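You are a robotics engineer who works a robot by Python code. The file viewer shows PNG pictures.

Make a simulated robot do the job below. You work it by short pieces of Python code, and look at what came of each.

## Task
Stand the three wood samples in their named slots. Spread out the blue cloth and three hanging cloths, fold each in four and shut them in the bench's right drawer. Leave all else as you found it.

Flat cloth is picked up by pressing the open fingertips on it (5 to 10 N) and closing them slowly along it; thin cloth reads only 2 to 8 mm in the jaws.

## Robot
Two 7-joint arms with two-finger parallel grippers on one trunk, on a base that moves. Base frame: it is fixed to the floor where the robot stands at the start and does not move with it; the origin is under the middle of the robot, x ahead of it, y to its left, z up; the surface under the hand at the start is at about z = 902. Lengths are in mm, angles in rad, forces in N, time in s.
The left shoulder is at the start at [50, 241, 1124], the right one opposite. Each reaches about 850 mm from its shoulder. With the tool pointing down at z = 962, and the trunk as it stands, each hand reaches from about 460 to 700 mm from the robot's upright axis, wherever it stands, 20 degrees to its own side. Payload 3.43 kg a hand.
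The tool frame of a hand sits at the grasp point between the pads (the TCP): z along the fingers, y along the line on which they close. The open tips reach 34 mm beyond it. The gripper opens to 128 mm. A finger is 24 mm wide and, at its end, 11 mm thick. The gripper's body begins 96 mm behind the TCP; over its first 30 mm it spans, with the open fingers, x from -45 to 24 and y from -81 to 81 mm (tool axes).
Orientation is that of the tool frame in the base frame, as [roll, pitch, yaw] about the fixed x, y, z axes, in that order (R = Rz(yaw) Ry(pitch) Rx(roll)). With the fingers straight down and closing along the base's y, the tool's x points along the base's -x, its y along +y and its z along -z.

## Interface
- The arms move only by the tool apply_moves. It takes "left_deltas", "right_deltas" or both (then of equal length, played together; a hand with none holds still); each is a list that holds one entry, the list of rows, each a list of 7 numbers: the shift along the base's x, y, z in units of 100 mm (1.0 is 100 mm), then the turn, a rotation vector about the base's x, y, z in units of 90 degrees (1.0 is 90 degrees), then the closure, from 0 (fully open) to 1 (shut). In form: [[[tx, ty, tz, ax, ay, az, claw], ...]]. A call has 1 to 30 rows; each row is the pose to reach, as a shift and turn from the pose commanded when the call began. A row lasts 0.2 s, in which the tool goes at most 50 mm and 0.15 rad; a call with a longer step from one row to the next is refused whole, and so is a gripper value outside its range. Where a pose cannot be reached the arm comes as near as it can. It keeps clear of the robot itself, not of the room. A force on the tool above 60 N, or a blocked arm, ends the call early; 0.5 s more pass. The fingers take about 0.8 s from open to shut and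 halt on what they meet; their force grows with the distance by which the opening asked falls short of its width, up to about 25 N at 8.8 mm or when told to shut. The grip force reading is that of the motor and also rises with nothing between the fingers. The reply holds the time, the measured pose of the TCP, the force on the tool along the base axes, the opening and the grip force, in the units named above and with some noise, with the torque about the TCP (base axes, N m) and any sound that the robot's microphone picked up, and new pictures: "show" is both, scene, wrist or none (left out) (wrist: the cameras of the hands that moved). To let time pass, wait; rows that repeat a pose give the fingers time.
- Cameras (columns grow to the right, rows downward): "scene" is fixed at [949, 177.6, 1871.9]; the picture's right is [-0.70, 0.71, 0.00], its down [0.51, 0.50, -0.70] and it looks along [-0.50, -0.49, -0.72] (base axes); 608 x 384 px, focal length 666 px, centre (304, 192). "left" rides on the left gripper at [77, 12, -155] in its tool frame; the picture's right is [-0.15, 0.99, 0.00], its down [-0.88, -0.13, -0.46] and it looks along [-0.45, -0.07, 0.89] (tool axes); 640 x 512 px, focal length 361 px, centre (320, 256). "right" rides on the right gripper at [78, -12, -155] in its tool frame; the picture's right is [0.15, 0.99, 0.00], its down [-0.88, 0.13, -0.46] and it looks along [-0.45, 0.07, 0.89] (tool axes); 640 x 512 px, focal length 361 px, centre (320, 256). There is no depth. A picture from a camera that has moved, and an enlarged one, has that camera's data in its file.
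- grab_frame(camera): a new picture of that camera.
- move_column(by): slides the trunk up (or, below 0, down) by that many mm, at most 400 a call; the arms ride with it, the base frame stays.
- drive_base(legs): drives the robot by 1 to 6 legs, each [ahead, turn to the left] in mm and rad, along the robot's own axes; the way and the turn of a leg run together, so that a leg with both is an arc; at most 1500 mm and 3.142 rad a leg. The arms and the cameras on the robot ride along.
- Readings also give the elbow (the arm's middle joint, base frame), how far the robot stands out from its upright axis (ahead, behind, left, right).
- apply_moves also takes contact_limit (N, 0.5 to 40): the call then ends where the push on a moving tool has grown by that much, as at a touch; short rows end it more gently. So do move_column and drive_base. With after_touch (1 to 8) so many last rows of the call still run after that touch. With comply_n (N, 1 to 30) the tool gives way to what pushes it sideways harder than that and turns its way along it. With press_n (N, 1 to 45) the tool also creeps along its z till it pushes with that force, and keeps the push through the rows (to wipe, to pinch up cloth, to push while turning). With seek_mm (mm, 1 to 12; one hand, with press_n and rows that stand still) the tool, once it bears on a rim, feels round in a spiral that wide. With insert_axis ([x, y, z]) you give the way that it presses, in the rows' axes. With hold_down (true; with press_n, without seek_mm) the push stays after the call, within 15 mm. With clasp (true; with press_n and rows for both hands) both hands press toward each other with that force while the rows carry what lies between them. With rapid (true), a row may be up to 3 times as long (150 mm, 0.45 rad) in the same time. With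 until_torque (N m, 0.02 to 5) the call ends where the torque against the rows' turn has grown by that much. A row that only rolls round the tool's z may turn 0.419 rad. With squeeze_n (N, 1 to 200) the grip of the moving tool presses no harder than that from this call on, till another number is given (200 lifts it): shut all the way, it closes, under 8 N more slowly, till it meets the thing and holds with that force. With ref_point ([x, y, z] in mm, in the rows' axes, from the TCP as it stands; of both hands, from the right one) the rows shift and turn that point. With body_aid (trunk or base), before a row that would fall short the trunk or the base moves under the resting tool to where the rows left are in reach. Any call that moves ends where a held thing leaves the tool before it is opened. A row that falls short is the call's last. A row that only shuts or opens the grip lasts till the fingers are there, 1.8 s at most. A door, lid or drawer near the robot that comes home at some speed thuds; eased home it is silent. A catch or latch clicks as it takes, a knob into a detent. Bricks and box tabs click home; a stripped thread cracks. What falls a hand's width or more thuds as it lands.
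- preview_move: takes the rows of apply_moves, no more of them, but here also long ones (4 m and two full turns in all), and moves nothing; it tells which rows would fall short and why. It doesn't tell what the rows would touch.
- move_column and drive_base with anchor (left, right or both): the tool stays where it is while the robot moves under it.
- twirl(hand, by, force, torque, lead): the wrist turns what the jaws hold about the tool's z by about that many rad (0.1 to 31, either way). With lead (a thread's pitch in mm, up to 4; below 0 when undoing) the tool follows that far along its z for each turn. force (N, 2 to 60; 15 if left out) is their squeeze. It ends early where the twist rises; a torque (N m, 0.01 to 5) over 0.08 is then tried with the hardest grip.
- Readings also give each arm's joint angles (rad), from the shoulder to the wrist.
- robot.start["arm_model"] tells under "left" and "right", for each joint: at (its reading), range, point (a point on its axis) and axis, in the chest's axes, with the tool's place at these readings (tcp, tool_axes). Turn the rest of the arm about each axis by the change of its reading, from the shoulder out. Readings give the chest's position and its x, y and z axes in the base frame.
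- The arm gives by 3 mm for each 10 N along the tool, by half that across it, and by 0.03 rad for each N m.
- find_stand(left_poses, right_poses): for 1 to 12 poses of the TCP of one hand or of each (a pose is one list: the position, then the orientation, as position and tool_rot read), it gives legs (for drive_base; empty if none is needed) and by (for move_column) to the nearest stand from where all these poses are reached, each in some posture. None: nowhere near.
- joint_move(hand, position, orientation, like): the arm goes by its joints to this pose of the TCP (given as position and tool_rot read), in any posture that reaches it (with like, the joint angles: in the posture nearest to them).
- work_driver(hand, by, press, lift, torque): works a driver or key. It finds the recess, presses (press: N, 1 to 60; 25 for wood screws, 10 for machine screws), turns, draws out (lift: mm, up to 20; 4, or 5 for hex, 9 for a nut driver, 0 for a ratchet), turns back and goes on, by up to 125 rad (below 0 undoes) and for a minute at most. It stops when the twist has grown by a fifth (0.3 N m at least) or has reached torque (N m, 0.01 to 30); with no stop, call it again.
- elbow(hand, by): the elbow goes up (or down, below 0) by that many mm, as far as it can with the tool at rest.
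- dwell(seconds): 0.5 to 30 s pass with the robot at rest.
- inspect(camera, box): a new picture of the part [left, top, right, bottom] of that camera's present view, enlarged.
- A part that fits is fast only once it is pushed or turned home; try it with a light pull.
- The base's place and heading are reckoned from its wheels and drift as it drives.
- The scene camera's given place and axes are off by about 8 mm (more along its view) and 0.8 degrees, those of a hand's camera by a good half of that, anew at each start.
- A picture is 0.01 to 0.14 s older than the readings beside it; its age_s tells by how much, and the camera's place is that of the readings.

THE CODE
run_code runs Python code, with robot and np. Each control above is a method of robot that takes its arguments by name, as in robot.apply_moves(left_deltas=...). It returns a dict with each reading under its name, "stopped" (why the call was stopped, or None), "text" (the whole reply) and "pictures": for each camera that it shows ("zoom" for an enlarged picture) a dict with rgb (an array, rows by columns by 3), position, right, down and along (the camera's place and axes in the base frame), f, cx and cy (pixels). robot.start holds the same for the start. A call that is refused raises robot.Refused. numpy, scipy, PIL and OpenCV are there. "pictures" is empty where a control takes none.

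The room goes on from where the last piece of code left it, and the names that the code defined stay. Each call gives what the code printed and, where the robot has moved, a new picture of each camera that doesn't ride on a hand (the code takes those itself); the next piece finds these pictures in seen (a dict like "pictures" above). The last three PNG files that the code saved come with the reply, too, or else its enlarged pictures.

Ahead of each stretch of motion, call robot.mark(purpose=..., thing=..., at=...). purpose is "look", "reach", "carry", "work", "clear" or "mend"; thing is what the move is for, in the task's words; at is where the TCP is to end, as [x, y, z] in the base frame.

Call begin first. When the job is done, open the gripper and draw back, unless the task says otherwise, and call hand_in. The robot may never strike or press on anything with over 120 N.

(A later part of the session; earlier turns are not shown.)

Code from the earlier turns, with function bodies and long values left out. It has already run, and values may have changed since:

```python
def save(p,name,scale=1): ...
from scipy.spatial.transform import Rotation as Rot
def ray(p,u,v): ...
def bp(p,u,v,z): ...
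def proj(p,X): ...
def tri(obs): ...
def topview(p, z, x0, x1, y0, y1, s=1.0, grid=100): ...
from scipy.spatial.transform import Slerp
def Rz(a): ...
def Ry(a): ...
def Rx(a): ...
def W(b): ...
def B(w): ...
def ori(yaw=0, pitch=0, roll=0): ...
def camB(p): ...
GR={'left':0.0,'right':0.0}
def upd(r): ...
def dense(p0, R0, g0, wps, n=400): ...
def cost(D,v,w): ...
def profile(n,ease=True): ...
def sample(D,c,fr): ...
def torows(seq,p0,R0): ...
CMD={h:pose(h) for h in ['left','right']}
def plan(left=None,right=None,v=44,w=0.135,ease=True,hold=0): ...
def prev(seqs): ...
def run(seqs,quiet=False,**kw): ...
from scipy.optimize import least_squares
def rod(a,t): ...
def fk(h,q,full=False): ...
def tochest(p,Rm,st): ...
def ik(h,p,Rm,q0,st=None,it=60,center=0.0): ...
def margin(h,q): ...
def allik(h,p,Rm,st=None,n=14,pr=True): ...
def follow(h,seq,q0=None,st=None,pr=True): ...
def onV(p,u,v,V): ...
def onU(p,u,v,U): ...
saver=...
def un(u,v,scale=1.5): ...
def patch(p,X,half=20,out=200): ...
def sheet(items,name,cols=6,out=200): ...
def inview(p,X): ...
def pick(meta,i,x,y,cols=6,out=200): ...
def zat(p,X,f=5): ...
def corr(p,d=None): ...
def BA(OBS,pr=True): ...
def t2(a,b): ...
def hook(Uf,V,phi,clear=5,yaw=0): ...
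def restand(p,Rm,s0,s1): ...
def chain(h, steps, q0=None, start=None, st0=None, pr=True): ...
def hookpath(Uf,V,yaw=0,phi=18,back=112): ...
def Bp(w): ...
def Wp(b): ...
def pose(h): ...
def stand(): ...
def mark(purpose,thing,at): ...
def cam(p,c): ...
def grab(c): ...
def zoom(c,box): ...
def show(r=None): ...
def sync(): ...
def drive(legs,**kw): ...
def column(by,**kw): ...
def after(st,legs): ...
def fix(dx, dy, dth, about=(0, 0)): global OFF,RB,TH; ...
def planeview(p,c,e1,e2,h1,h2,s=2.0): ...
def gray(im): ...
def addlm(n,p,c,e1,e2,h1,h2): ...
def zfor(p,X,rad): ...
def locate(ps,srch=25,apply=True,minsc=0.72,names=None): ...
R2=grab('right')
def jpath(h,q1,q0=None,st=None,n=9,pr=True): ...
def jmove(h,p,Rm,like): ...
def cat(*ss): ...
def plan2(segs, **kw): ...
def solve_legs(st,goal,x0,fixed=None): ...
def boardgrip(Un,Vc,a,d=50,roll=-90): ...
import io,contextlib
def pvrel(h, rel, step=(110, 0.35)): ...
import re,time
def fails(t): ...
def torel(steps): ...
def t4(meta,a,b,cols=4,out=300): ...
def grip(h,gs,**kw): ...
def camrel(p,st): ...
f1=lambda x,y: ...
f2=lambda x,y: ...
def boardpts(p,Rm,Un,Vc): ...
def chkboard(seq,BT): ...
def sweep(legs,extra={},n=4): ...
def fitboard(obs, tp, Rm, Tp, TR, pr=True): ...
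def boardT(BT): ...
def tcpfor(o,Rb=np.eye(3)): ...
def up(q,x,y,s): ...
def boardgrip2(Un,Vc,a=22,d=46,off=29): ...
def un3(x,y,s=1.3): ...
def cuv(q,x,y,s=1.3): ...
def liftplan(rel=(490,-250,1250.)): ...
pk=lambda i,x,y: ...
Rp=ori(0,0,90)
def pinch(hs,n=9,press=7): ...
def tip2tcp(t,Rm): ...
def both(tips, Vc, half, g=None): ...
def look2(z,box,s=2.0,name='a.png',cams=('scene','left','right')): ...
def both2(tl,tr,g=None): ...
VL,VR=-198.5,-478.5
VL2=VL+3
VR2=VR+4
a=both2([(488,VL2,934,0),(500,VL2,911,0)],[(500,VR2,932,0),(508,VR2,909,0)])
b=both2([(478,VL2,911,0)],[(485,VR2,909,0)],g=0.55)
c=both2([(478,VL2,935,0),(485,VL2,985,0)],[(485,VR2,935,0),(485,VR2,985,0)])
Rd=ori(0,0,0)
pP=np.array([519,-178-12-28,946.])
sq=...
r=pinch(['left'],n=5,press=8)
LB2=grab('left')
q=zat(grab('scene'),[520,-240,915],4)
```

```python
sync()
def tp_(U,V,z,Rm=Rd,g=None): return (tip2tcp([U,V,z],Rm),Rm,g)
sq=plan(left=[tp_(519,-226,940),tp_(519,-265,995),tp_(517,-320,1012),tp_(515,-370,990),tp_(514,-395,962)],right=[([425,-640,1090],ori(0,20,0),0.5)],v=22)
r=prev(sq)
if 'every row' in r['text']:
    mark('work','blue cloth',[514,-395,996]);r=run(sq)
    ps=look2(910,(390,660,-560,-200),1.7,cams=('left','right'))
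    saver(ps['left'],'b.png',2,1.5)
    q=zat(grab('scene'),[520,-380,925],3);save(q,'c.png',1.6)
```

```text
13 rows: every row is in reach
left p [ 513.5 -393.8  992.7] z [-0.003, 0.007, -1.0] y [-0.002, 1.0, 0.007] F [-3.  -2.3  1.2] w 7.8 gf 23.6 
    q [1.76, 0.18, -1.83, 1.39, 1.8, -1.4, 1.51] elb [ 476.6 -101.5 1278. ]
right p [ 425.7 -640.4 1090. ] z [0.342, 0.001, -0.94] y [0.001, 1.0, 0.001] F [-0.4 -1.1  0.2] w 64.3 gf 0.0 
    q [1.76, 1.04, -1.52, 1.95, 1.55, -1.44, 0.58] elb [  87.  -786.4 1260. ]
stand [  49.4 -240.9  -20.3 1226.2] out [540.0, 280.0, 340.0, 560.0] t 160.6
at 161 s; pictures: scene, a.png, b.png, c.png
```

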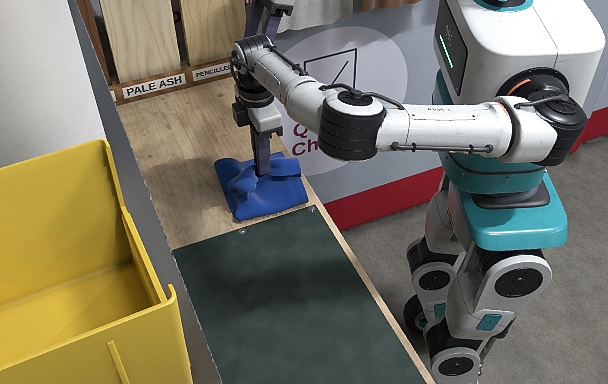

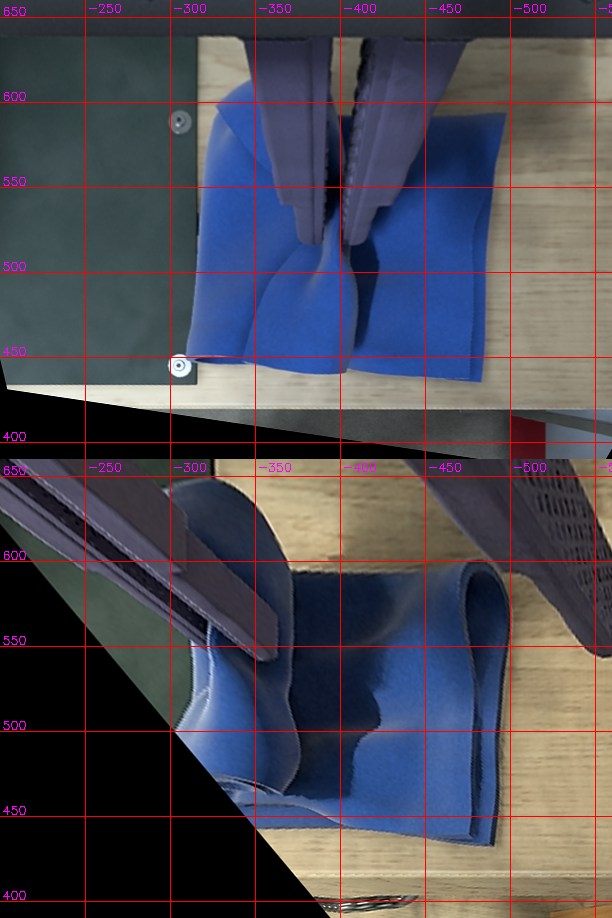

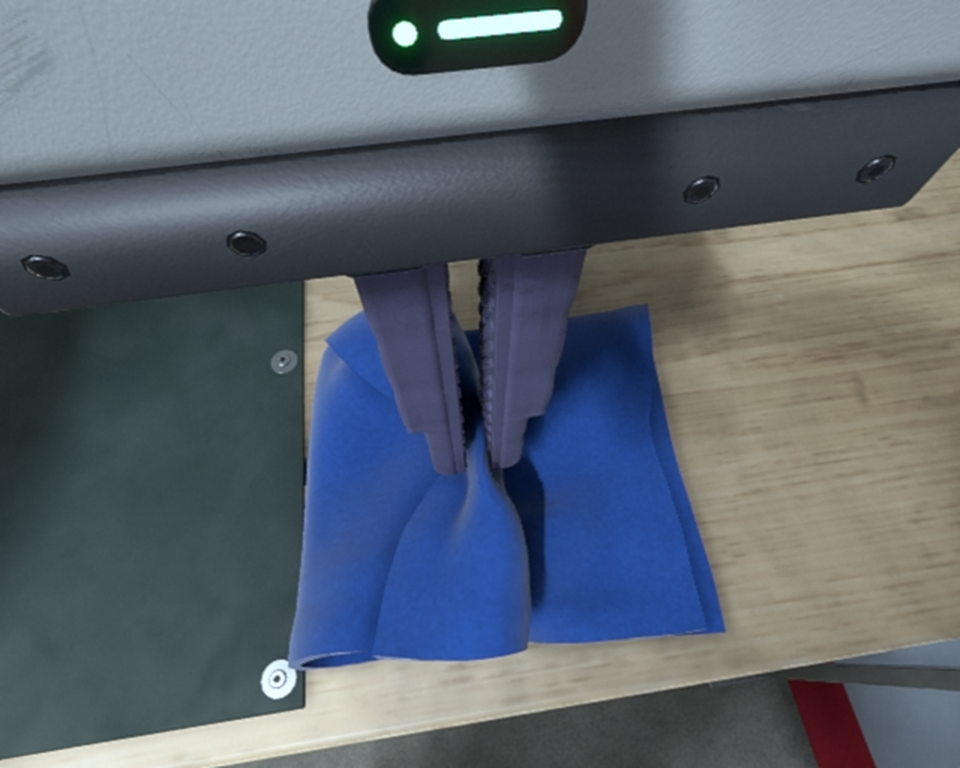

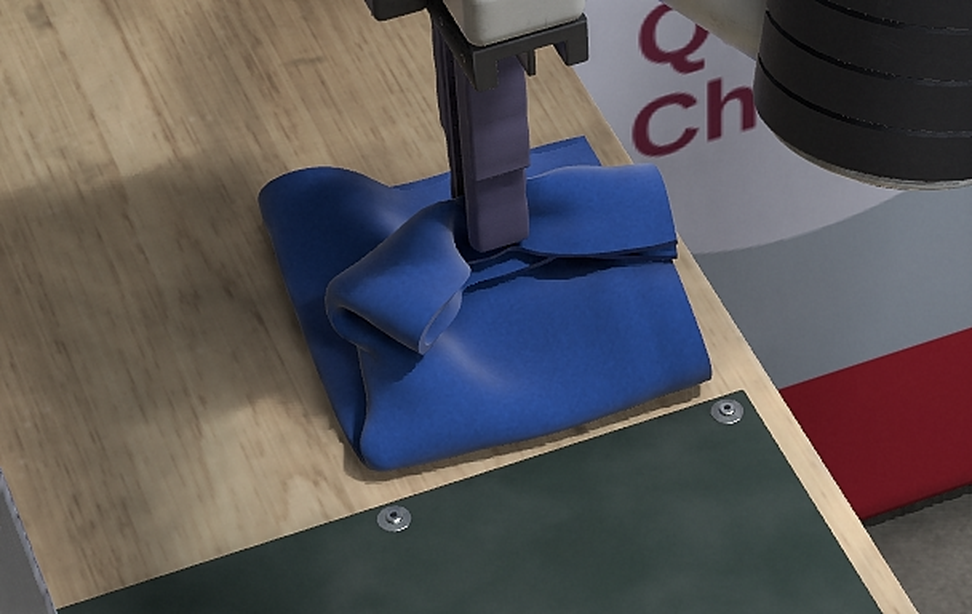

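```python
Rt=ori(90,20,-90);print(np.round(Rt,2).tolist())
sq=plan2([(dict(left=[tp_(513,-424,934,Rt)]),dict(v=14,w=0.1)),(dict(left=[tp_(513,-424,934,Rt,0.68)]),dict(hold=1)),(dict(left=[tp_(513,-462,950,Rt),tp_(513,-485,1000,ori(90,10,-90))]),dict(v=16))])
r=prev(sq)
if 'every row' in r['text']:
    mark('work','blue cloth',[513,-436,966]);r=run(sq)
    ps=look2(912,(390,660,-560,-260),2,cams=('left','right'))
    q=zat(grab('scene'),[520,-400,925],3.3);save(q,'c.png',1.6)
```

```text
[[1.0, -0.0, 0.0], [-0.0, -0.94, 0.34], [-0.0, -0.34, -0.94]]
43 rows: left hand would fall short: row 13, 14, 15, 16, 17, 18, 19, 20, 21, 22, 23, 24, 25, 26, 27, 28, 29, 30 (row 13: the arm would meet the robot's body; short by 2.0 mm and 0.122 rad; no clear posture reaches the last pose from here; it does with the base 100.0 mm ahead and 0.0 to the left; it does with the tool turned by [-0.087, -0.244, -0.035] rad about the base axes; with body_aid the robot looks for a place from which the rows are in reach)
at 161 s; pictures: scene
```

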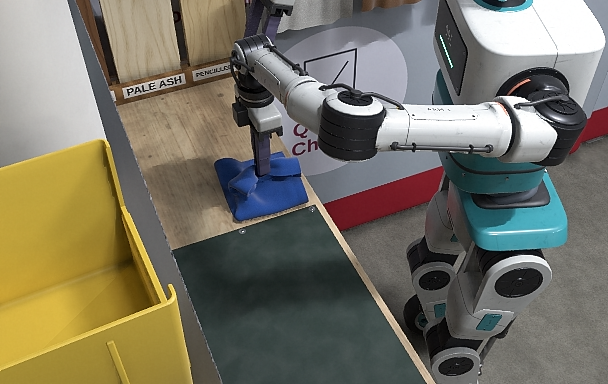

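```python
def lean(d,Rm=Rd): return Rx(np.radians(d))@Rm
for t1,t2 in [(20,5),(15,0),(10,0)]:
    Rt=lean(t1)
    sq=plan2([(dict(left=[tp_(513,-424,934,Rt)]),dict(v=14,w=0.1)),(dict(left=[tp_(513,-424,934,Rt,0.68)]),dict(hold=1)),(dict(left=[tp_(513,-462,950,lean((t1+t2)/2)),tp_(513,-480,1000,lean(t2))]),dict(v=16))])
    r=prev(sq)
    if 'every row' in r['text']: break
if 'every row' in r['text']:
    mark('work','blue cloth',[513,-436,966]);r=run(sq)
    ps=look2(912,(390,660,-560,-260),2,cams=('left','right'))
    q=zat(grab('scene'),[520,-400,925],3.3);save(q,'c.png',1.6)
```

```text
15 rows: left hand would fall short: row 8, 9, 10 (row 8: the arm would meet the robot's body; short by 7.0 mm and 0.017 rad; another posture of the arm reaches the last pose; with body_aid the robot looks for a place from which the rows are in reach)
14 rows: every row is in reach
left p [ 513.1 -478.5 1030.8] z [-0.009, 0.007, -1.0] y [-0.006, 1.0, 0.007] F [-3.4 -1.6 -0.3] w 40.8 gf 0.0 
    q [1.77, -0.12, -1.78, 0.95, 1.87, -1.52, 1.39] elb [ 440.7 -189.3 1281. ]
right p [ 425.8 -640.3 1089.9] z [0.342, 0.0, -0.94] y [0.003, 1.0, 0.001] F [-0.3 -1.4 -0.7] w 64.3 gf 0.1 
    q [1.79, 1.04, -1.56, 1.95, 1.57, -1.43, 0.58] elb [  87.1 -786.3 1264. ]
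stand [  49.4 -240.9  -20.3 1224.3] out [570.0, 280.0, 300.0, 560.0] t 164.2
at 164 s; pictures: scene, a.png, c.png
```

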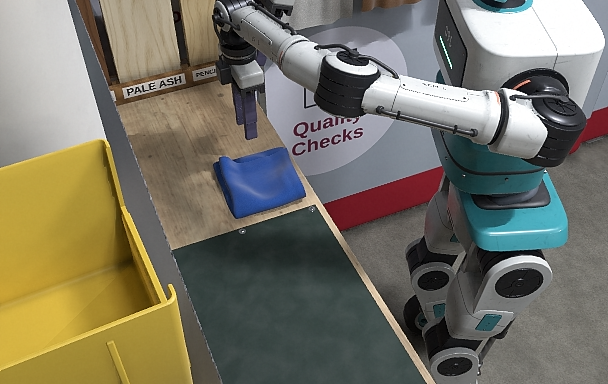

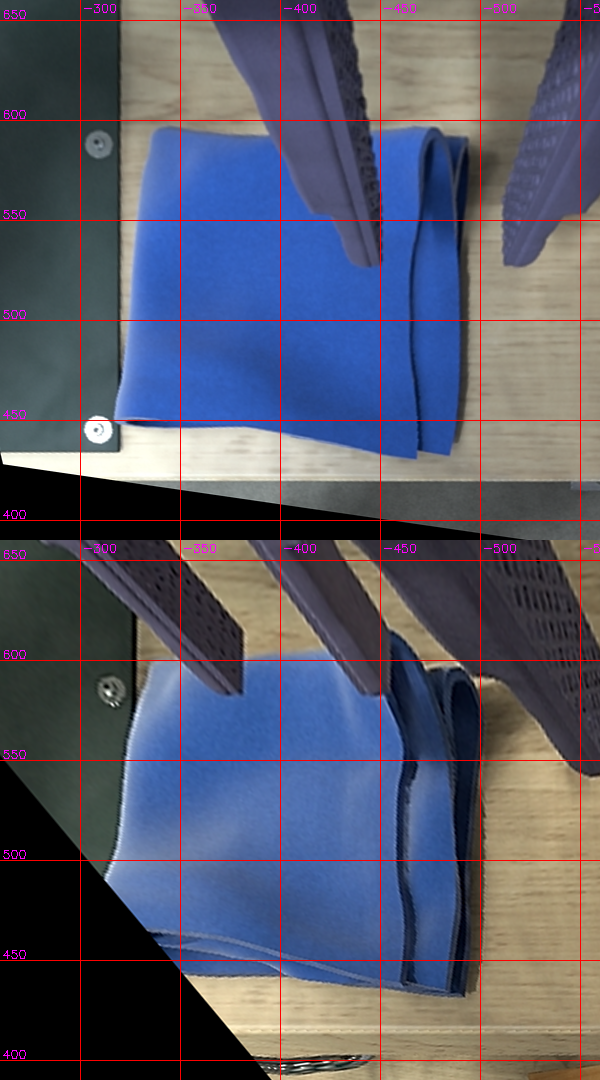

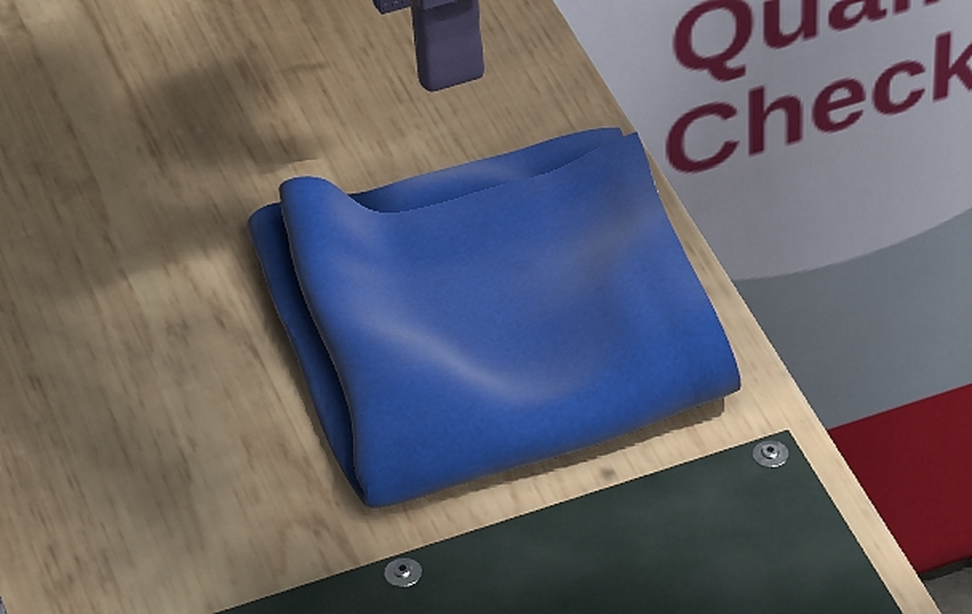

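```python
sync();ROLL={'left':90,'right':-90}
cur=stand();legs=[(-130,-5),(0,-35),(100,-10)];Ws=after(cur,legs);print(np.round(Ws))
def relpose(x,y,z,pitch,h,st,yaw=0):
    return restand(np.array([x,y,z],float),ori(yaw,pitch,ROLL[h]),(0,0,0,0),(*st[:3],0))
def railpose(h,U,V,z,pitch=125,yaw=-82):
    Rm=ori(yaw,pitch,ROLL[h]);return tip2tcp([U,V,z],Rm),Rm
mid={'left':relpose(490,130,1130,80,'left',cur,-8),'right':relpose(455,-60,1130,80,'right',cur,-8)}
for h in mid: print(h,mid[h][0],restand(*mid[h],cur,Ws)[0])
sq=plan(left=[([520,-380,1090],ori(-10,25,25)),mid['left']+(0.53,)],right=[mid['right']+(0.53,)])
prev(sq)
for h,U in [('left',305),('right',120)]:
    steps=[('mid',[s[:2] for s in sq[h][3::4]]+[mid[h]]),('st',Ws),('pre',[railpose(h,U-8,-770,983)]),('grip',[railpose(h,U,-826,1002)]),('off',[railpose(h,U-15,-745,1180,75,-76)])]
    chain(h,steps)
```

```text
[ -29. -281.  -70. 1224.]
left [ 554.1 -288.6 1130. ] [ 259.2 -698.6 1130. ]
right [ 455.5 -454.7 1130. ] [  68.6 -729.8 1130. ]
19 rows: every row is in reach
mid left err 0.0 margin 0.01 jump 0.13 [1.83, 0.77, -2.08, 2.5, 0.01, -1.51, 0.34] [ 465.8   78.4 1275. ]
pre left err 0.0 margin 0.06 jump 0.23 [0.77, 0.54, -1.77, 1.35, -1.53, -1.54, 0.9] [ 414.  -377.6 1024.4]
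grip left err 0.0 margin 0.52 jump 0.05 [0.8, 0.47, -1.64, 1.21, -1.55, -1.39, 0.96] [ 398.6 -398.4 1024.4]
off left err 0.0 margin 0.07 jump 0.22 [1.26, 0.83, -1.14, 2.44, 0.3, -1.55, -0.31] [ 491.  -376.8 1163.8]
mid right err 0.0 margin 0.18 jump 0.08 [2.24, -0.08, -2.2, 2.32, 0.81, -1.8, 1.04] [ 260.5 -532.6 1405.6]
pre right err 143.2 margin 0.00 jump 1.64 [0.62, 0.08, -1.68, 1.19, -1.46, -1.83, 0.36] [-182.8 -578.6  969.5]
grip right err 0.0 margin 0.26 jump 0.09 [0.61, 0.08, -1.47, 1.13, -1.54, -1.63, 0.41] [-183.8 -580.1  970.3]
off right err 0.0 margin 0.09 jump 0.21 [0.51, -0.31, -0.9, 2.27, -0.88, -1.83, -1.17] [ -83.2 -516.9  977.6]
at 164 s; pictures: scene
```

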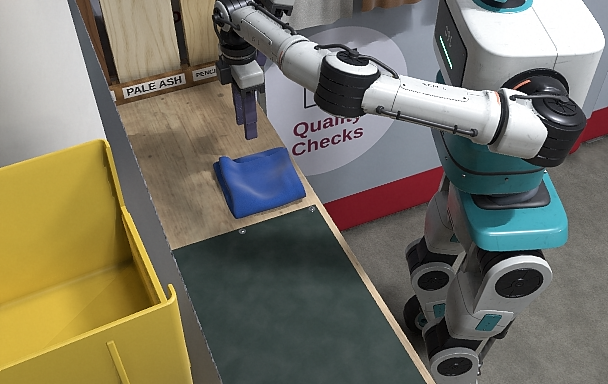

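```python
def pv2(steps,step=(110,0.35)):
    # steps: ('st',stand) or {'left':pose,'right':pose}
    st=stand();cur={h:CMD[h] for h in CMD};seq={h:[] for h in CMD};marks=[]
    for s in steps:
        if isinstance(s,tuple): st=s[1];continue
        tg={h:(restand(s[h][0],s[h][1],st,stand()) if h in s else cur[h]) for h in CMD}
        n=max(int(max(np.linalg.norm(tg[h][0]-cur[h][0])/step[0],Rot.from_matrix(tg[h][1]@cur[h][1].T).magnitude()/step[1]))+1 for h in CMD)
        for h in CMD:
            sl=Slerp([0,1],Rot.from_matrix(np.array([cur[h][1],tg[h][1]])))
            seq[h]+=[(cur[h][0]+(tg[h][0]-cur[h][0])*k/n,sl(k/n).as_matrix(),GR[h]) for k in range(1,n+1)]
        cur=tg;marks.append(len(seq['left']))
    with contextlib.redirect_stdout(io.StringIO()): r=prev(seq)
    t=r['text'];out=[f"{m.group(1)} {m.group(2)} | {m.group(3)}" for m in re.finditer(r'(left|right) hand would fall short: row ([\d, ]+) \((.*?);',t)]
    return marks,out or t[:40]
for Wst in [(-29,-281,-70,1224),(-20,-220,-72,1224),(-10,-215,-75,1124),(-10,-180,-75,1080),(20,-200,-80,1124)]:
    c2=(*cur[:3],1224)
    mid={'left':relpose(520,130,1130,80,'left',c2,-8),'right':relpose(490,-70,1130,80,'right',c2,-8)}
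    steps=[mid,('st',Wst),{h:railpose(h,U-8,-770,983) for h,U in [('left',305),('right',120)]},{h:railpose(h,U,-826,1002) for h,U in [('left',305),('right',120)]},{h:railpose(h,U-15,-745,1180,75,-76) for h,U in [('left',305),('right',120)]}]
    print(Wst,pv2(steps))
    for h,U in [('left',305),('right',120)]:
        q,e,el=ik(h,*railpose(h,U,-826,1002),[0.7,0.3,-1.5,1.2,-1.5,-1.5,0.6],Wst,center=0.2);print('    ',h,np.round(q,2).tolist(),round(e),el)
```

```text
(-29, -281, -70, 1224) ([7, 10, 11, 14], ["right 9, 10, 11, 12, 13 | row 9: the arm would meet the robot's body"])
     left [0.72, 0.46, -1.5, 1.2, -1.66, -1.31, 0.97] 0 [ 392.5 -383.5 1009.9]
     right [0.52, 0.07, -1.32, 1.13, -1.68, -1.54, 0.41] 0 [-186.9 -560.1  956.7]
(-20, -220, -72, 1224) ([7, 10, 11, 14], ['right 9, 10, 11, 12 | row 9: joint 3, 6 at its end (1 is at the shoulder)'])
     left [0.79, 0.32, -1.5, 0.94, -1.63, -1.29, 1.06] 0 [ 365.2 -374.1 1014.2]
     right [0.65, 0.04, -1.35, 0.93, -1.59, -1.49, 0.57] 0 [-167.1 -520.5  978.6]
(-10, -215, -75, 1124) ([7, 10, 11, 14], ["right 9, 10, 11, 12 | row 9: the arm would meet the robot's body"])
     left [0.87, 0.54, -1.41, 1.4, -1.47, -1.17, 0.76] 0 [ 428.4 -369.3  947.7]
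     right [0.74, 0.14, -1.32, 1.31, -1.48, -1.38, 0.3] 0 [-198.7 -537.2  898.6]
(-10, -180, -75, 1080) ([7, 10, 11, 14], ['right 9, 10, 11 | row 9: joint 3, 6 at its end (1 is at the shoulder)'])
     left [0.96, 0.5, -1.38, 1.36, -1.4, -1.09, 0.74] 0 [ 423.4 -357.   922.5]
     right [0.84, 0.16, -1.29, 1.32, -1.38, -1.31, 0.27] 0 [-198.5 -525.3  878.7]
(20, -200, -80, 1124) ([7, 10, 11, 14], ['right 9, 10, 11 | row 9: joint 3, 6 at its end (1 is at the shoulder)'])
     left [0.83, 0.57, -1.38, 1.43, -1.44, -1.22, 0.69] 0 [ 449.2 -382.5  944.2]
     right [0.78, 0.13, -1.36, 1.27, -1.46, -1.33, 0.37] 0 [-189.9 -512.3  906.6]
at 164 s; pictures: scene
```

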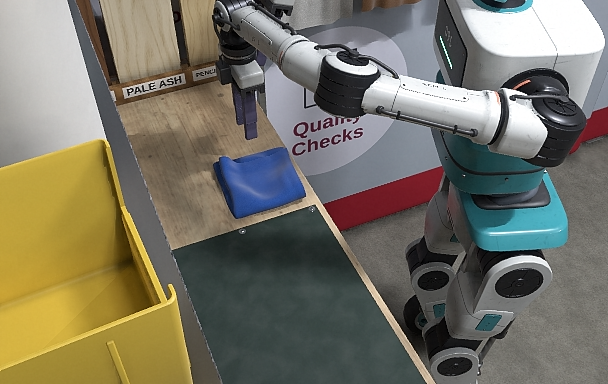

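```python
def railpose(h,U,V,z,pitch=125,tau=0):
    R0=ori(-90,pitch,ROLL[h]);n=np.array([0,-np.cos(np.radians(pitch)),np.sin(np.radians(pitch))])
    Rm=Rot.from_rotvec(n*np.radians(tau)).as_matrix()@R0;return tip2tcp([U,V,z],Rm),Rm
print(np.round(railpose('right',0,0,0,125,25)[1],2).tolist())
for Wst in [(-20,-230,-72,1224),(10,-230,-76,1224),(-20,-200,-72,1180)]:
  for tauR,my in [(25,-110),(35,-90)]:
    c2=(*cur[:3],1224);TAU={'left':8,'right':tauR}
    mid={'left':relpose(520,150,1110,85,'left',c2,-8),'right':relpose(520,my,1090,88,'right',c2,tauR-15)}
    UU=[('left',305),('right',120)]
    steps=[mid,('st',Wst),{h:railpose(h,U-8,-770,983,125,TAU[h]) for h,U in UU},{h:railpose(h,U,-826,1002,125,TAU[h]) for h,U in UU},{h:railpose(h,U-15,-745,1180,75,TAU[h]) for h,U in UU}]
    print(Wst,tauR,pv2(steps))
```

```text
[[-0.91, 0.0, 0.42], [-0.35, -0.57, -0.74], [0.24, -0.82, 0.52]]
(-20, -230, -72, 1224) 25 ([7, 9, 10, 13], 'every row is in reach')
(-20, -230, -72, 1224) 35 ([7, 9, 10, 13], 'every row is in reach')
(10, -230, -76, 1224) 25 ([7, 9, 10, 13], 'every row is in reach')
(10, -230, -76, 1224) 35 ([7, 9, 10, 13], 'every row is in reach')
(-20, -200, -72, 1180) 25 ([7, 9, 10, 13], 'every row is in reach')
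(-20, -200, -72, 1180) 35 ([7, 9, 10, 13], 'every row is in reach')
at 164 s; pictures: scene
```

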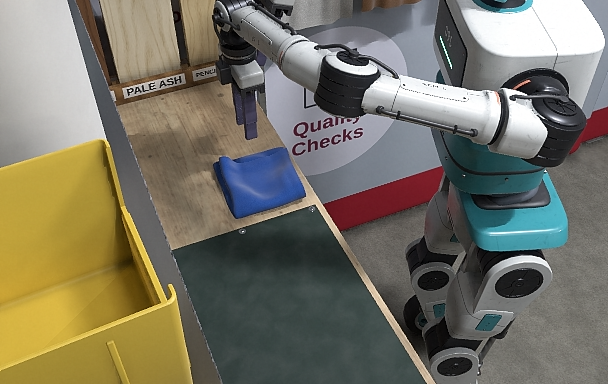

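```python
TAU={'left':8,'right':25};Wst=(-20,-228,-72,1224)
mid={'left':relpose(520,150,1110,85,'left',cur,-8),'right':relpose(497,-110,1090,88,'right',cur,10)}
sq=plan(left=[([540,-370,1085],ori(-12,30,30)),mid['left']+(0.53,)],right=[mid['right']+(0.53,)])
r=prev(sq);legs=solve_legs(cur,Wst,[(-80,0),(20,-52)]);print(legs)
if 'every row' in r['text']:
    mark('reach','white hanging cloth',mid['right'][0]);r=run(sq)
    sweep(legs,n=2)
```

```text
20 rows: every row is in reach
[[-94.2, 0.0], [28.3, -51.7]]
left p [ 589.1 -280.6 1109. ] z [0.875, -0.475, -0.091] y [0.079, -0.045, 0.996] F [-3.9 -1.  -0.8] w 59.8 gf 0.1 
    q [2.02, 0.63, -2.48, 2.38, -0.18, -1.47, 0.68] elb [ 461.3   46.4 1325. ]
right p [ 477.5 -516.3 1090.4] z [0.983, -0.182, -0.038] y [-0.038, 0.005, -0.999] F [-1.3 -4.1 -2.2] w 61.5 gf 0.0 
    q [1.63, 0.66, -2.18, 2.38, -0.35, -1.61, 0.42] elb [ 193.5 -740.3 1229. ]
stand [  49.4 -240.9  -20.3 1225.7] out [560.0, 280.0, 480.0, 490.0] t 168.6
[5.0, -225.0, -20.0] {'rT': [433.0, -500.0], 'rE': [149.0, -724.0], 'lT': [545.0, -264.0], 'lE': [417.0, 63.0]}
[-39.0, -208.0, -20.0] {'rT': [389.0, -484.0], 'rE': [105.0, -708.0], 'lT': [501.0, -248.0], 'lE': [373.0, 79.0]}
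[-27.0, -216.0, -46.0] {'rT': [238.0, -650.0], 'rE': [-115.0, -728.0], 'lT': [441.0, -487.0], 'lE': [469.0, -137.0]}
[-20.0, -228.0, -72.0] {'rT': [29.0, -735.0], 'rE': [-323.0, -651.0], 'lT': [284.0, -676.0], 'lE': [461.0, -373.0]}
at 169 s; pictures: scene
```

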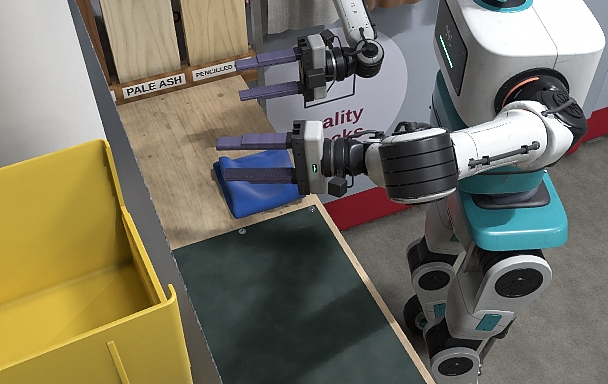

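```python
mark('reach','white hanging cloth',[29,-735,1090]);r=drive(legs)
RW=grab('right');LW=grab('left');saver(RW,'b.png',3,1.3);saver(LW,'a.png',1,1.3)
SW=zat(grab('scene'),[100,-825,980],3);save(SW,'c.png',1.6)
```

```text
left p [ 283.7 -679.4 1109.3] z [0.166, -0.983, -0.084] y [0.014, -0.083, 0.996] F [-0.5  0.2 -0.7] w 59.8 gf 0.1 
    q [2.02, 0.63, -2.48, 2.38, -0.18, -1.47, 0.69] elb [ 462.6 -377.7 1324. ]
right p [  29.3 -736.6 1090. ] z [0.465, -0.885, -0.035] y [-0.018, 0.03, -0.999] F [-4.3 -3.1 -2.5] w 61.5 gf 0.2 
    q [1.62, 0.66, -2.18, 2.38, -0.35, -1.61, 0.42] elb [-321.6 -652.1 1228. ]
stand [ -17.6 -234.5  -71.6 1225.7] out [560.0, 280.0, 480.0, 490.0] t 172.1
at 172 s; pictures: scene, b.png, a.png, c.png
```

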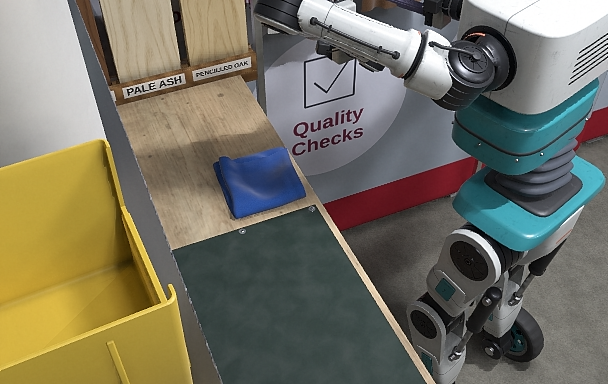

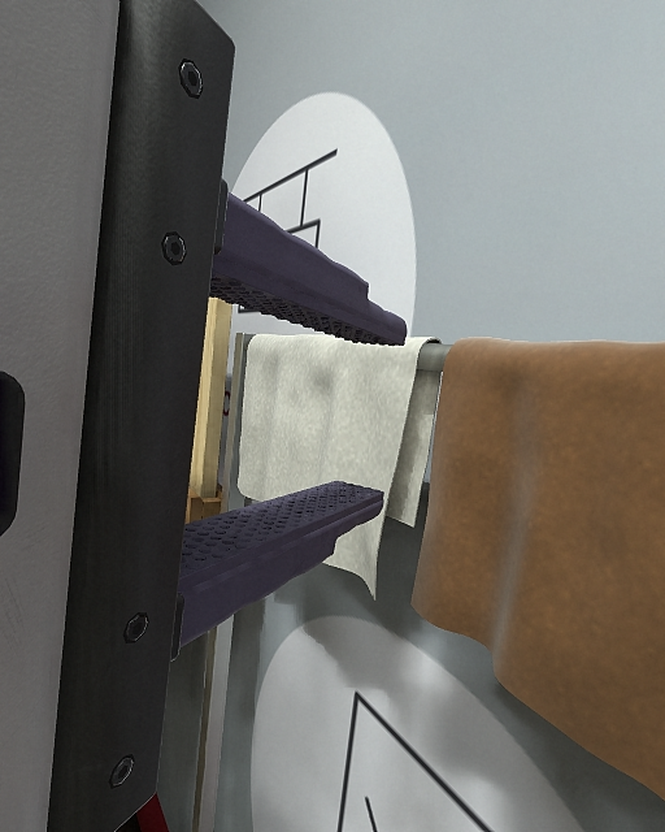

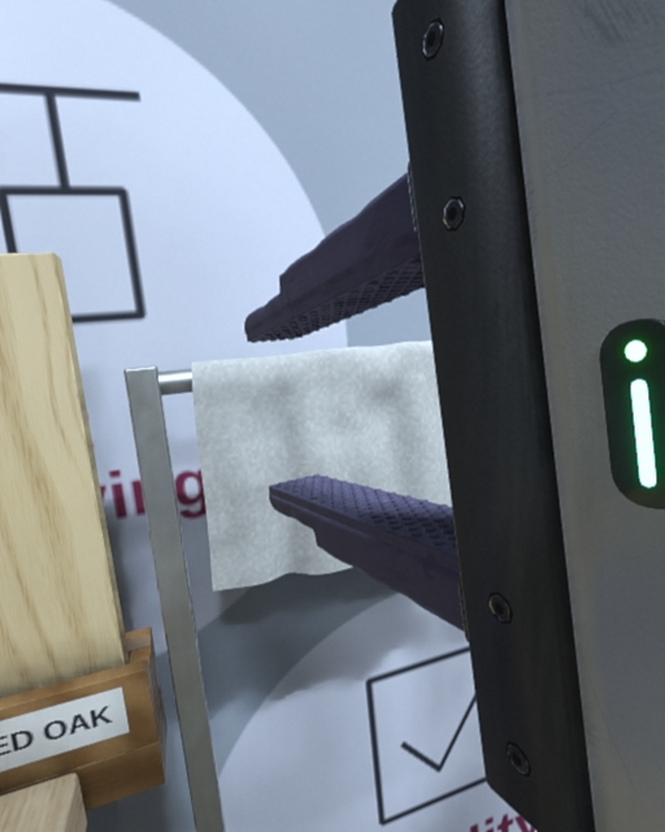

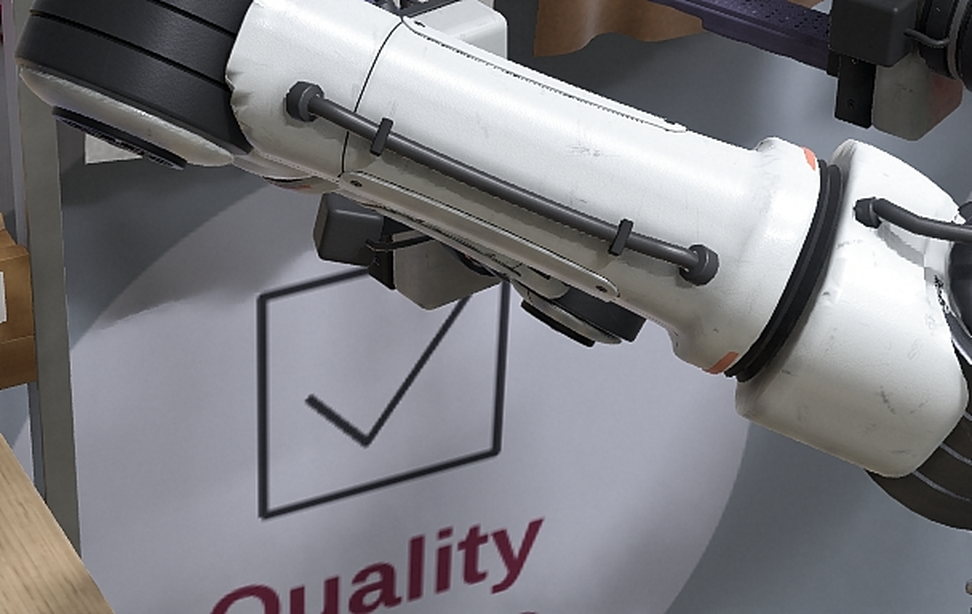

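```python
def un1(x,y,s=1.3): return (639.5-y/s,x/s)
def refix(ob,apply=True):
    st=stand();c=np.array([st[0],st[1],0])
    def res(x):
        r=[]
        for q,uv,X in ob:
            Xr=Rz(-np.radians(x[2]))@(np.array(X,float)-c-[x[0],x[1],0])+c;r+=list((proj(q,Xr)-uv)*np.linalg.norm(Xr-q['position'])/q['f'])
        return np.array(r+[x[0]/8,x[1]/8,x[2]/0.6])
    s=least_squares(res,np.zeros(3),loss='soft_l1');print('drift',s.x.round(2).tolist(),res(s.x)[:-3])
    if apply: fix(*s.x,about=c[:2])
refix([(LW,un1(213,590),[327.1,-824.2,980]),(LW,un1(126,369),[361.7,-829.7,1131]),(LW,un1(123,687),[388,-801.8,945]),(LW,un1(129,730),[388,-802.3,914.4]),(RW,un3(240,494),[327.1,-824.2,980])])
RW=grab('right');LW=grab('left')
print('white right',tri([(RW,*un3(374,599)),(R2,*un(668,613))]))
print('brown left',tri([(RW,*un3(412,602)),(R2,*un(702,603))]))
print('white back flap',onU(RW,*un3(414,528),97))
print('rod',onU(RW,*un3(420,343),95),onU(RW,*un3(417,370),95))
q=zat(RW,[97,-830,1000],3);saver(q,'a.png',3,1.3)
```

```text
drift [2.89, 0.44, -0.01] [ 1.1  1.6 -0.1 -0.8  1.5 -0.9  0.   0.7 -9.8 15.5]
white right (array([  96.7, -830. ,  967.1]), [array([1.7, 0.6]), array([0.2, 1.2])])
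brown left (array([  67.8, -832.5,  978.1]), [array([2.8, 1. ]), array([0.4, 1.8])])
white back flap [  97.  -858.1 1011.5]
rod [  95.  -839.8 1129.5] [  95.  -840.2 1113.3]
at 172 s; pictures: a.png
```

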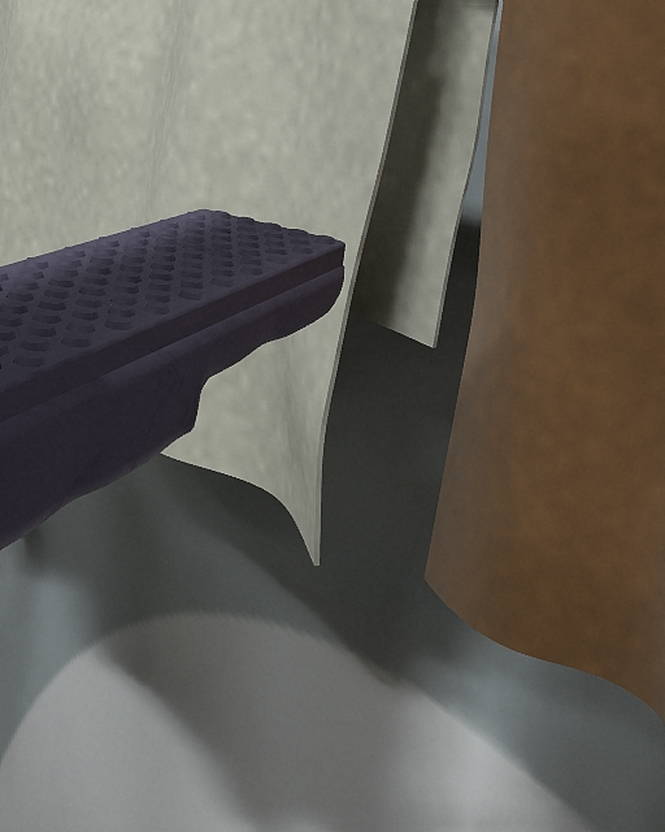

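```python
G_={'left':np.array([307,-831,1005.]),'right':np.array([117,-838,998.])}
def rp(h,d,pitch=125): return railpose(h,*(G_[h]+d),pitch,TAU[h])
wp={h:[rp(h,[-12,85,10],112)+(0.53,),rp(h,[-4,55,-17],125),rp(h,[0,2,-17],125),rp(h,[0,0,0],125)] for h in G_}
sq=plan(**wp,v=30);r=prev(sq)
for h in sq: follow(h,sq[h])
if 'every row' in r['text']:
    mark('reach','white hanging cloth',wp['right'][-1][0]);r=run(sq)
    RW=grab('right');LW=grab('left')
    saver(zat(RW,G_['right'],2),'b.png',3,1.3);saver(zat(LW,G_['left'],2),'a.png',1,1.3)
    SW=zat(grab('scene'),[220,-825,980],3);save(SW,'c.png',1.6)
```

```text
10 rows: every row is in reach
left err 0.0 margin 0.17 jump 0.27 [0.88, 0.33, -1.69, 1.01, -1.44, -1.39, 1.09] [ 378.5 -397.4 1031.8]
right err 0.0 margin 0.17 jump 0.22 [0.81, 0.36, -1.69, 1.26, -1.44, -1.39, 0.51] [-245.9 -589.4 1019.6]
left p [ 301.9 -803.8  986. ] z [0.143, -0.811, 0.568] y [-0.0, 0.573, 0.819] F [-3.5  1.1 -1.6] w 59.8 gf 0.1 
    q [1.02, 0.28, -2.01, 0.99, -1.16, -1.53, 1.14] elb [ 372.  -423.5 1061. ]
right p [ 102.4 -812.9  980.4] z [0.419, -0.744, 0.521] y [0.002, -0.573, -0.82] F [-5.2 -4.5 -2.6] w 61.5 gf 0.1 
    q [1.02, 0.28, -2.04, 1.24, -1.15, -1.58, 0.57] elb [-218.  -615.5 1060. ]
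stand [ -14.7 -234.1  -71.7 1225.7] out [700.0, 280.0, 380.0, 380.0] t 174.6
at 175 s; pictures: scene, b.png, a.png, c.png
```

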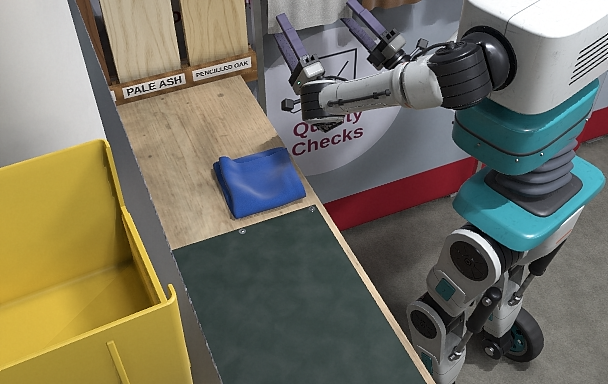

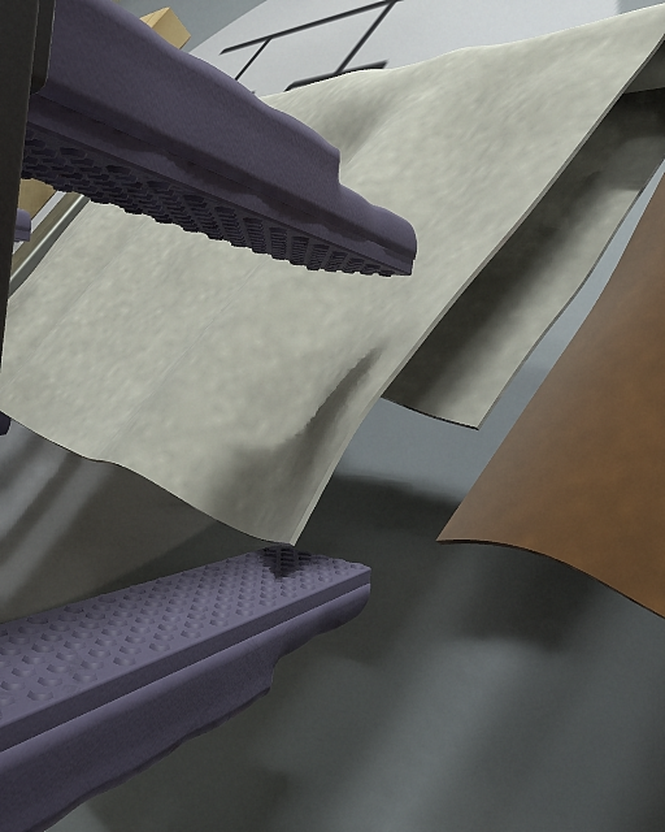

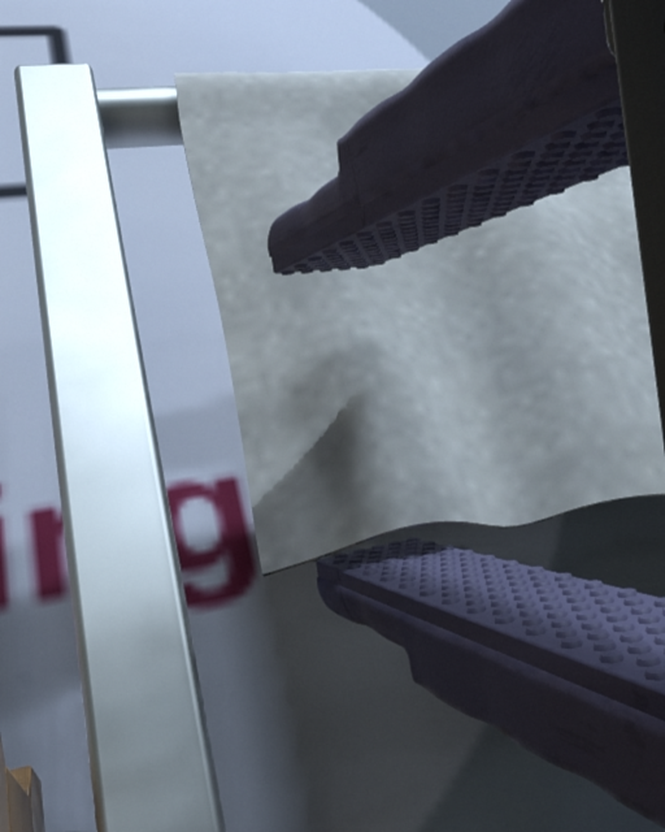

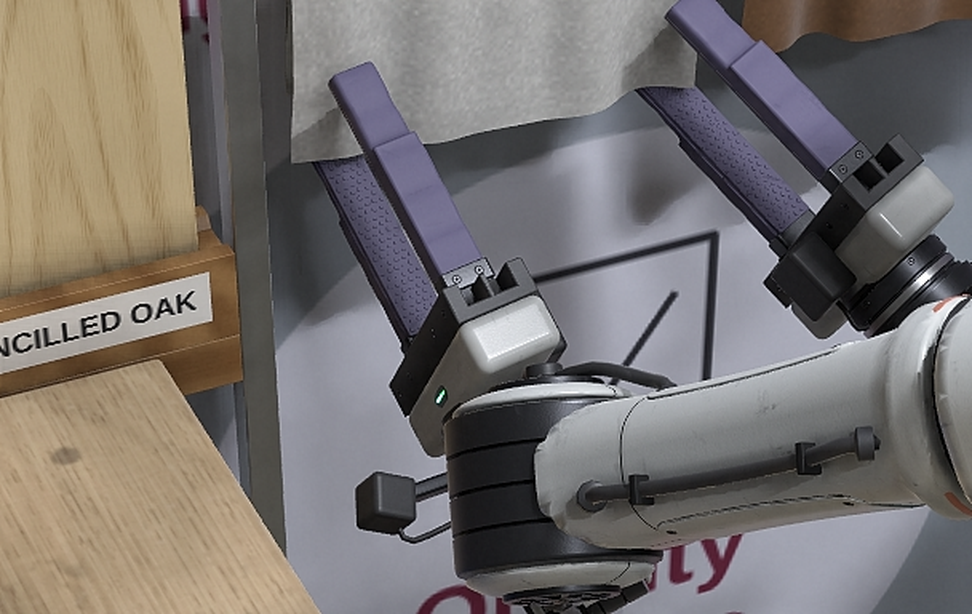

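```python
qL=zat(LW,G_['left'],2);qR=zat(RW,G_['right'],2)
cL=tri([(qL,*un1(263,575)),(SW,291/1.6,162/1.6)]);cR=tri([(qR,*un3(294,545)),(SW,696/1.6,87/1.6)]);print(cL,cR)
print('edge pts',tri([(qL,*un1(445,521)),(SW,437/1.6,143/1.6)]))
for h,c in (('left',cL[0]),('right',cR[0])):
    p,Rm=pose(h);print(h,'corner in tool frame',Rm.T@(c-p))
print('left lower tip (scene)',tri([(qL,*un1(318,563)),(SW,311/1.6,162/1.6)]));p,Rm=pose('left');print(p+Rm@[12,-30,34])
```

```text
(array([ 327.9, -837. ,  974.1]), [array([1.1, 2.2]), array([-0.7,  0.2])]) (array([  95.1, -830.5,  965. ]), [array([0.3, 0.6]), array([ 0.1, -0.2])])
edge pts (array([ 272. , -824.4,  976.4]), [array([29.2, 70.1]), array([-24.2,   2.1])])
left corner in tool frame [ 22.8 -28.8  23.8]
right corner in tool frame [ 9.1 22.7  2. ]
left lower tip (scene) (array([ 317.6, -834.4,  973. ]), [array([0.6, 1.3]), array([-0.4,  0.1])])
[ 318.6 -847.2  979.7]
at 175 s; pictures: 488_zoom.png, 489_zoom.png
```

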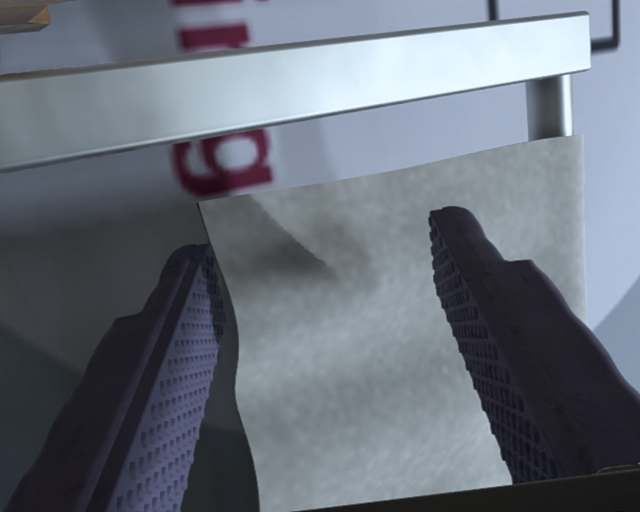

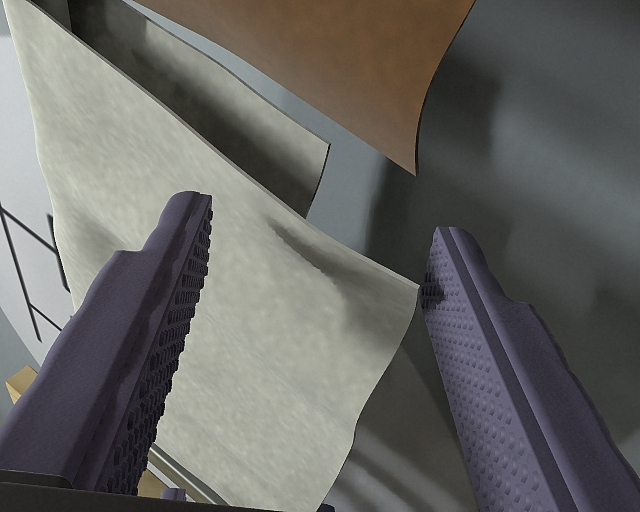

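```python
G_['left']=G_['left']+[0,-5,0]
sq=plan2([(dict(left=[rp('left',[0,0,0])+(0.6,)],right=[rp('right',[0,0,0])+(0.6,)]),dict(ease=False)),(dict(left=[(None,None,1.0)],right=[(None,None,1.0)]),dict(ease=False,hold=1))])
mark('reach','white hanging cloth',CMD['right'][0]);r=run(sq)
RW=grab('right');LW=grab('left')
saver(zat(RW,G_['right'],2),'b.png',3,1.3);saver(zat(LW,G_['left'],2),'a.png',1,1.3)
SW=zat(grab('scene'),[220,-825,980],3);save(SW,'c.png',1.6)
```

```text
left p [ 301.5 -808.5  986. ] z [0.143, -0.811, 0.568] y [-0.0, 0.573, 0.819] F [-2.3  2.7 -1. ] w 2.0 gf 24.9 
    q [1.02, 0.27, -2.01, 0.96, -1.16, -1.52, 1.15] elb [ 368.3 -425.  1060. ]
right p [ 102.3 -813.   980.4] z [0.419, -0.744, 0.521] y [0.002, -0.573, -0.82] F [-5.4 -4.3 -2.7] w 2.7 gf 8.9 
    q [1.02, 0.28, -2.04, 1.23, -1.15, -1.59, 0.57] elb [-218.  -615.5 1060. ]
stand [ -14.7 -234.1  -71.7 1225.7] out [680.0, 280.0, 380.0, 380.0] t 180.7
at 181 s; pictures: scene, b.png, a.png, c.png
```

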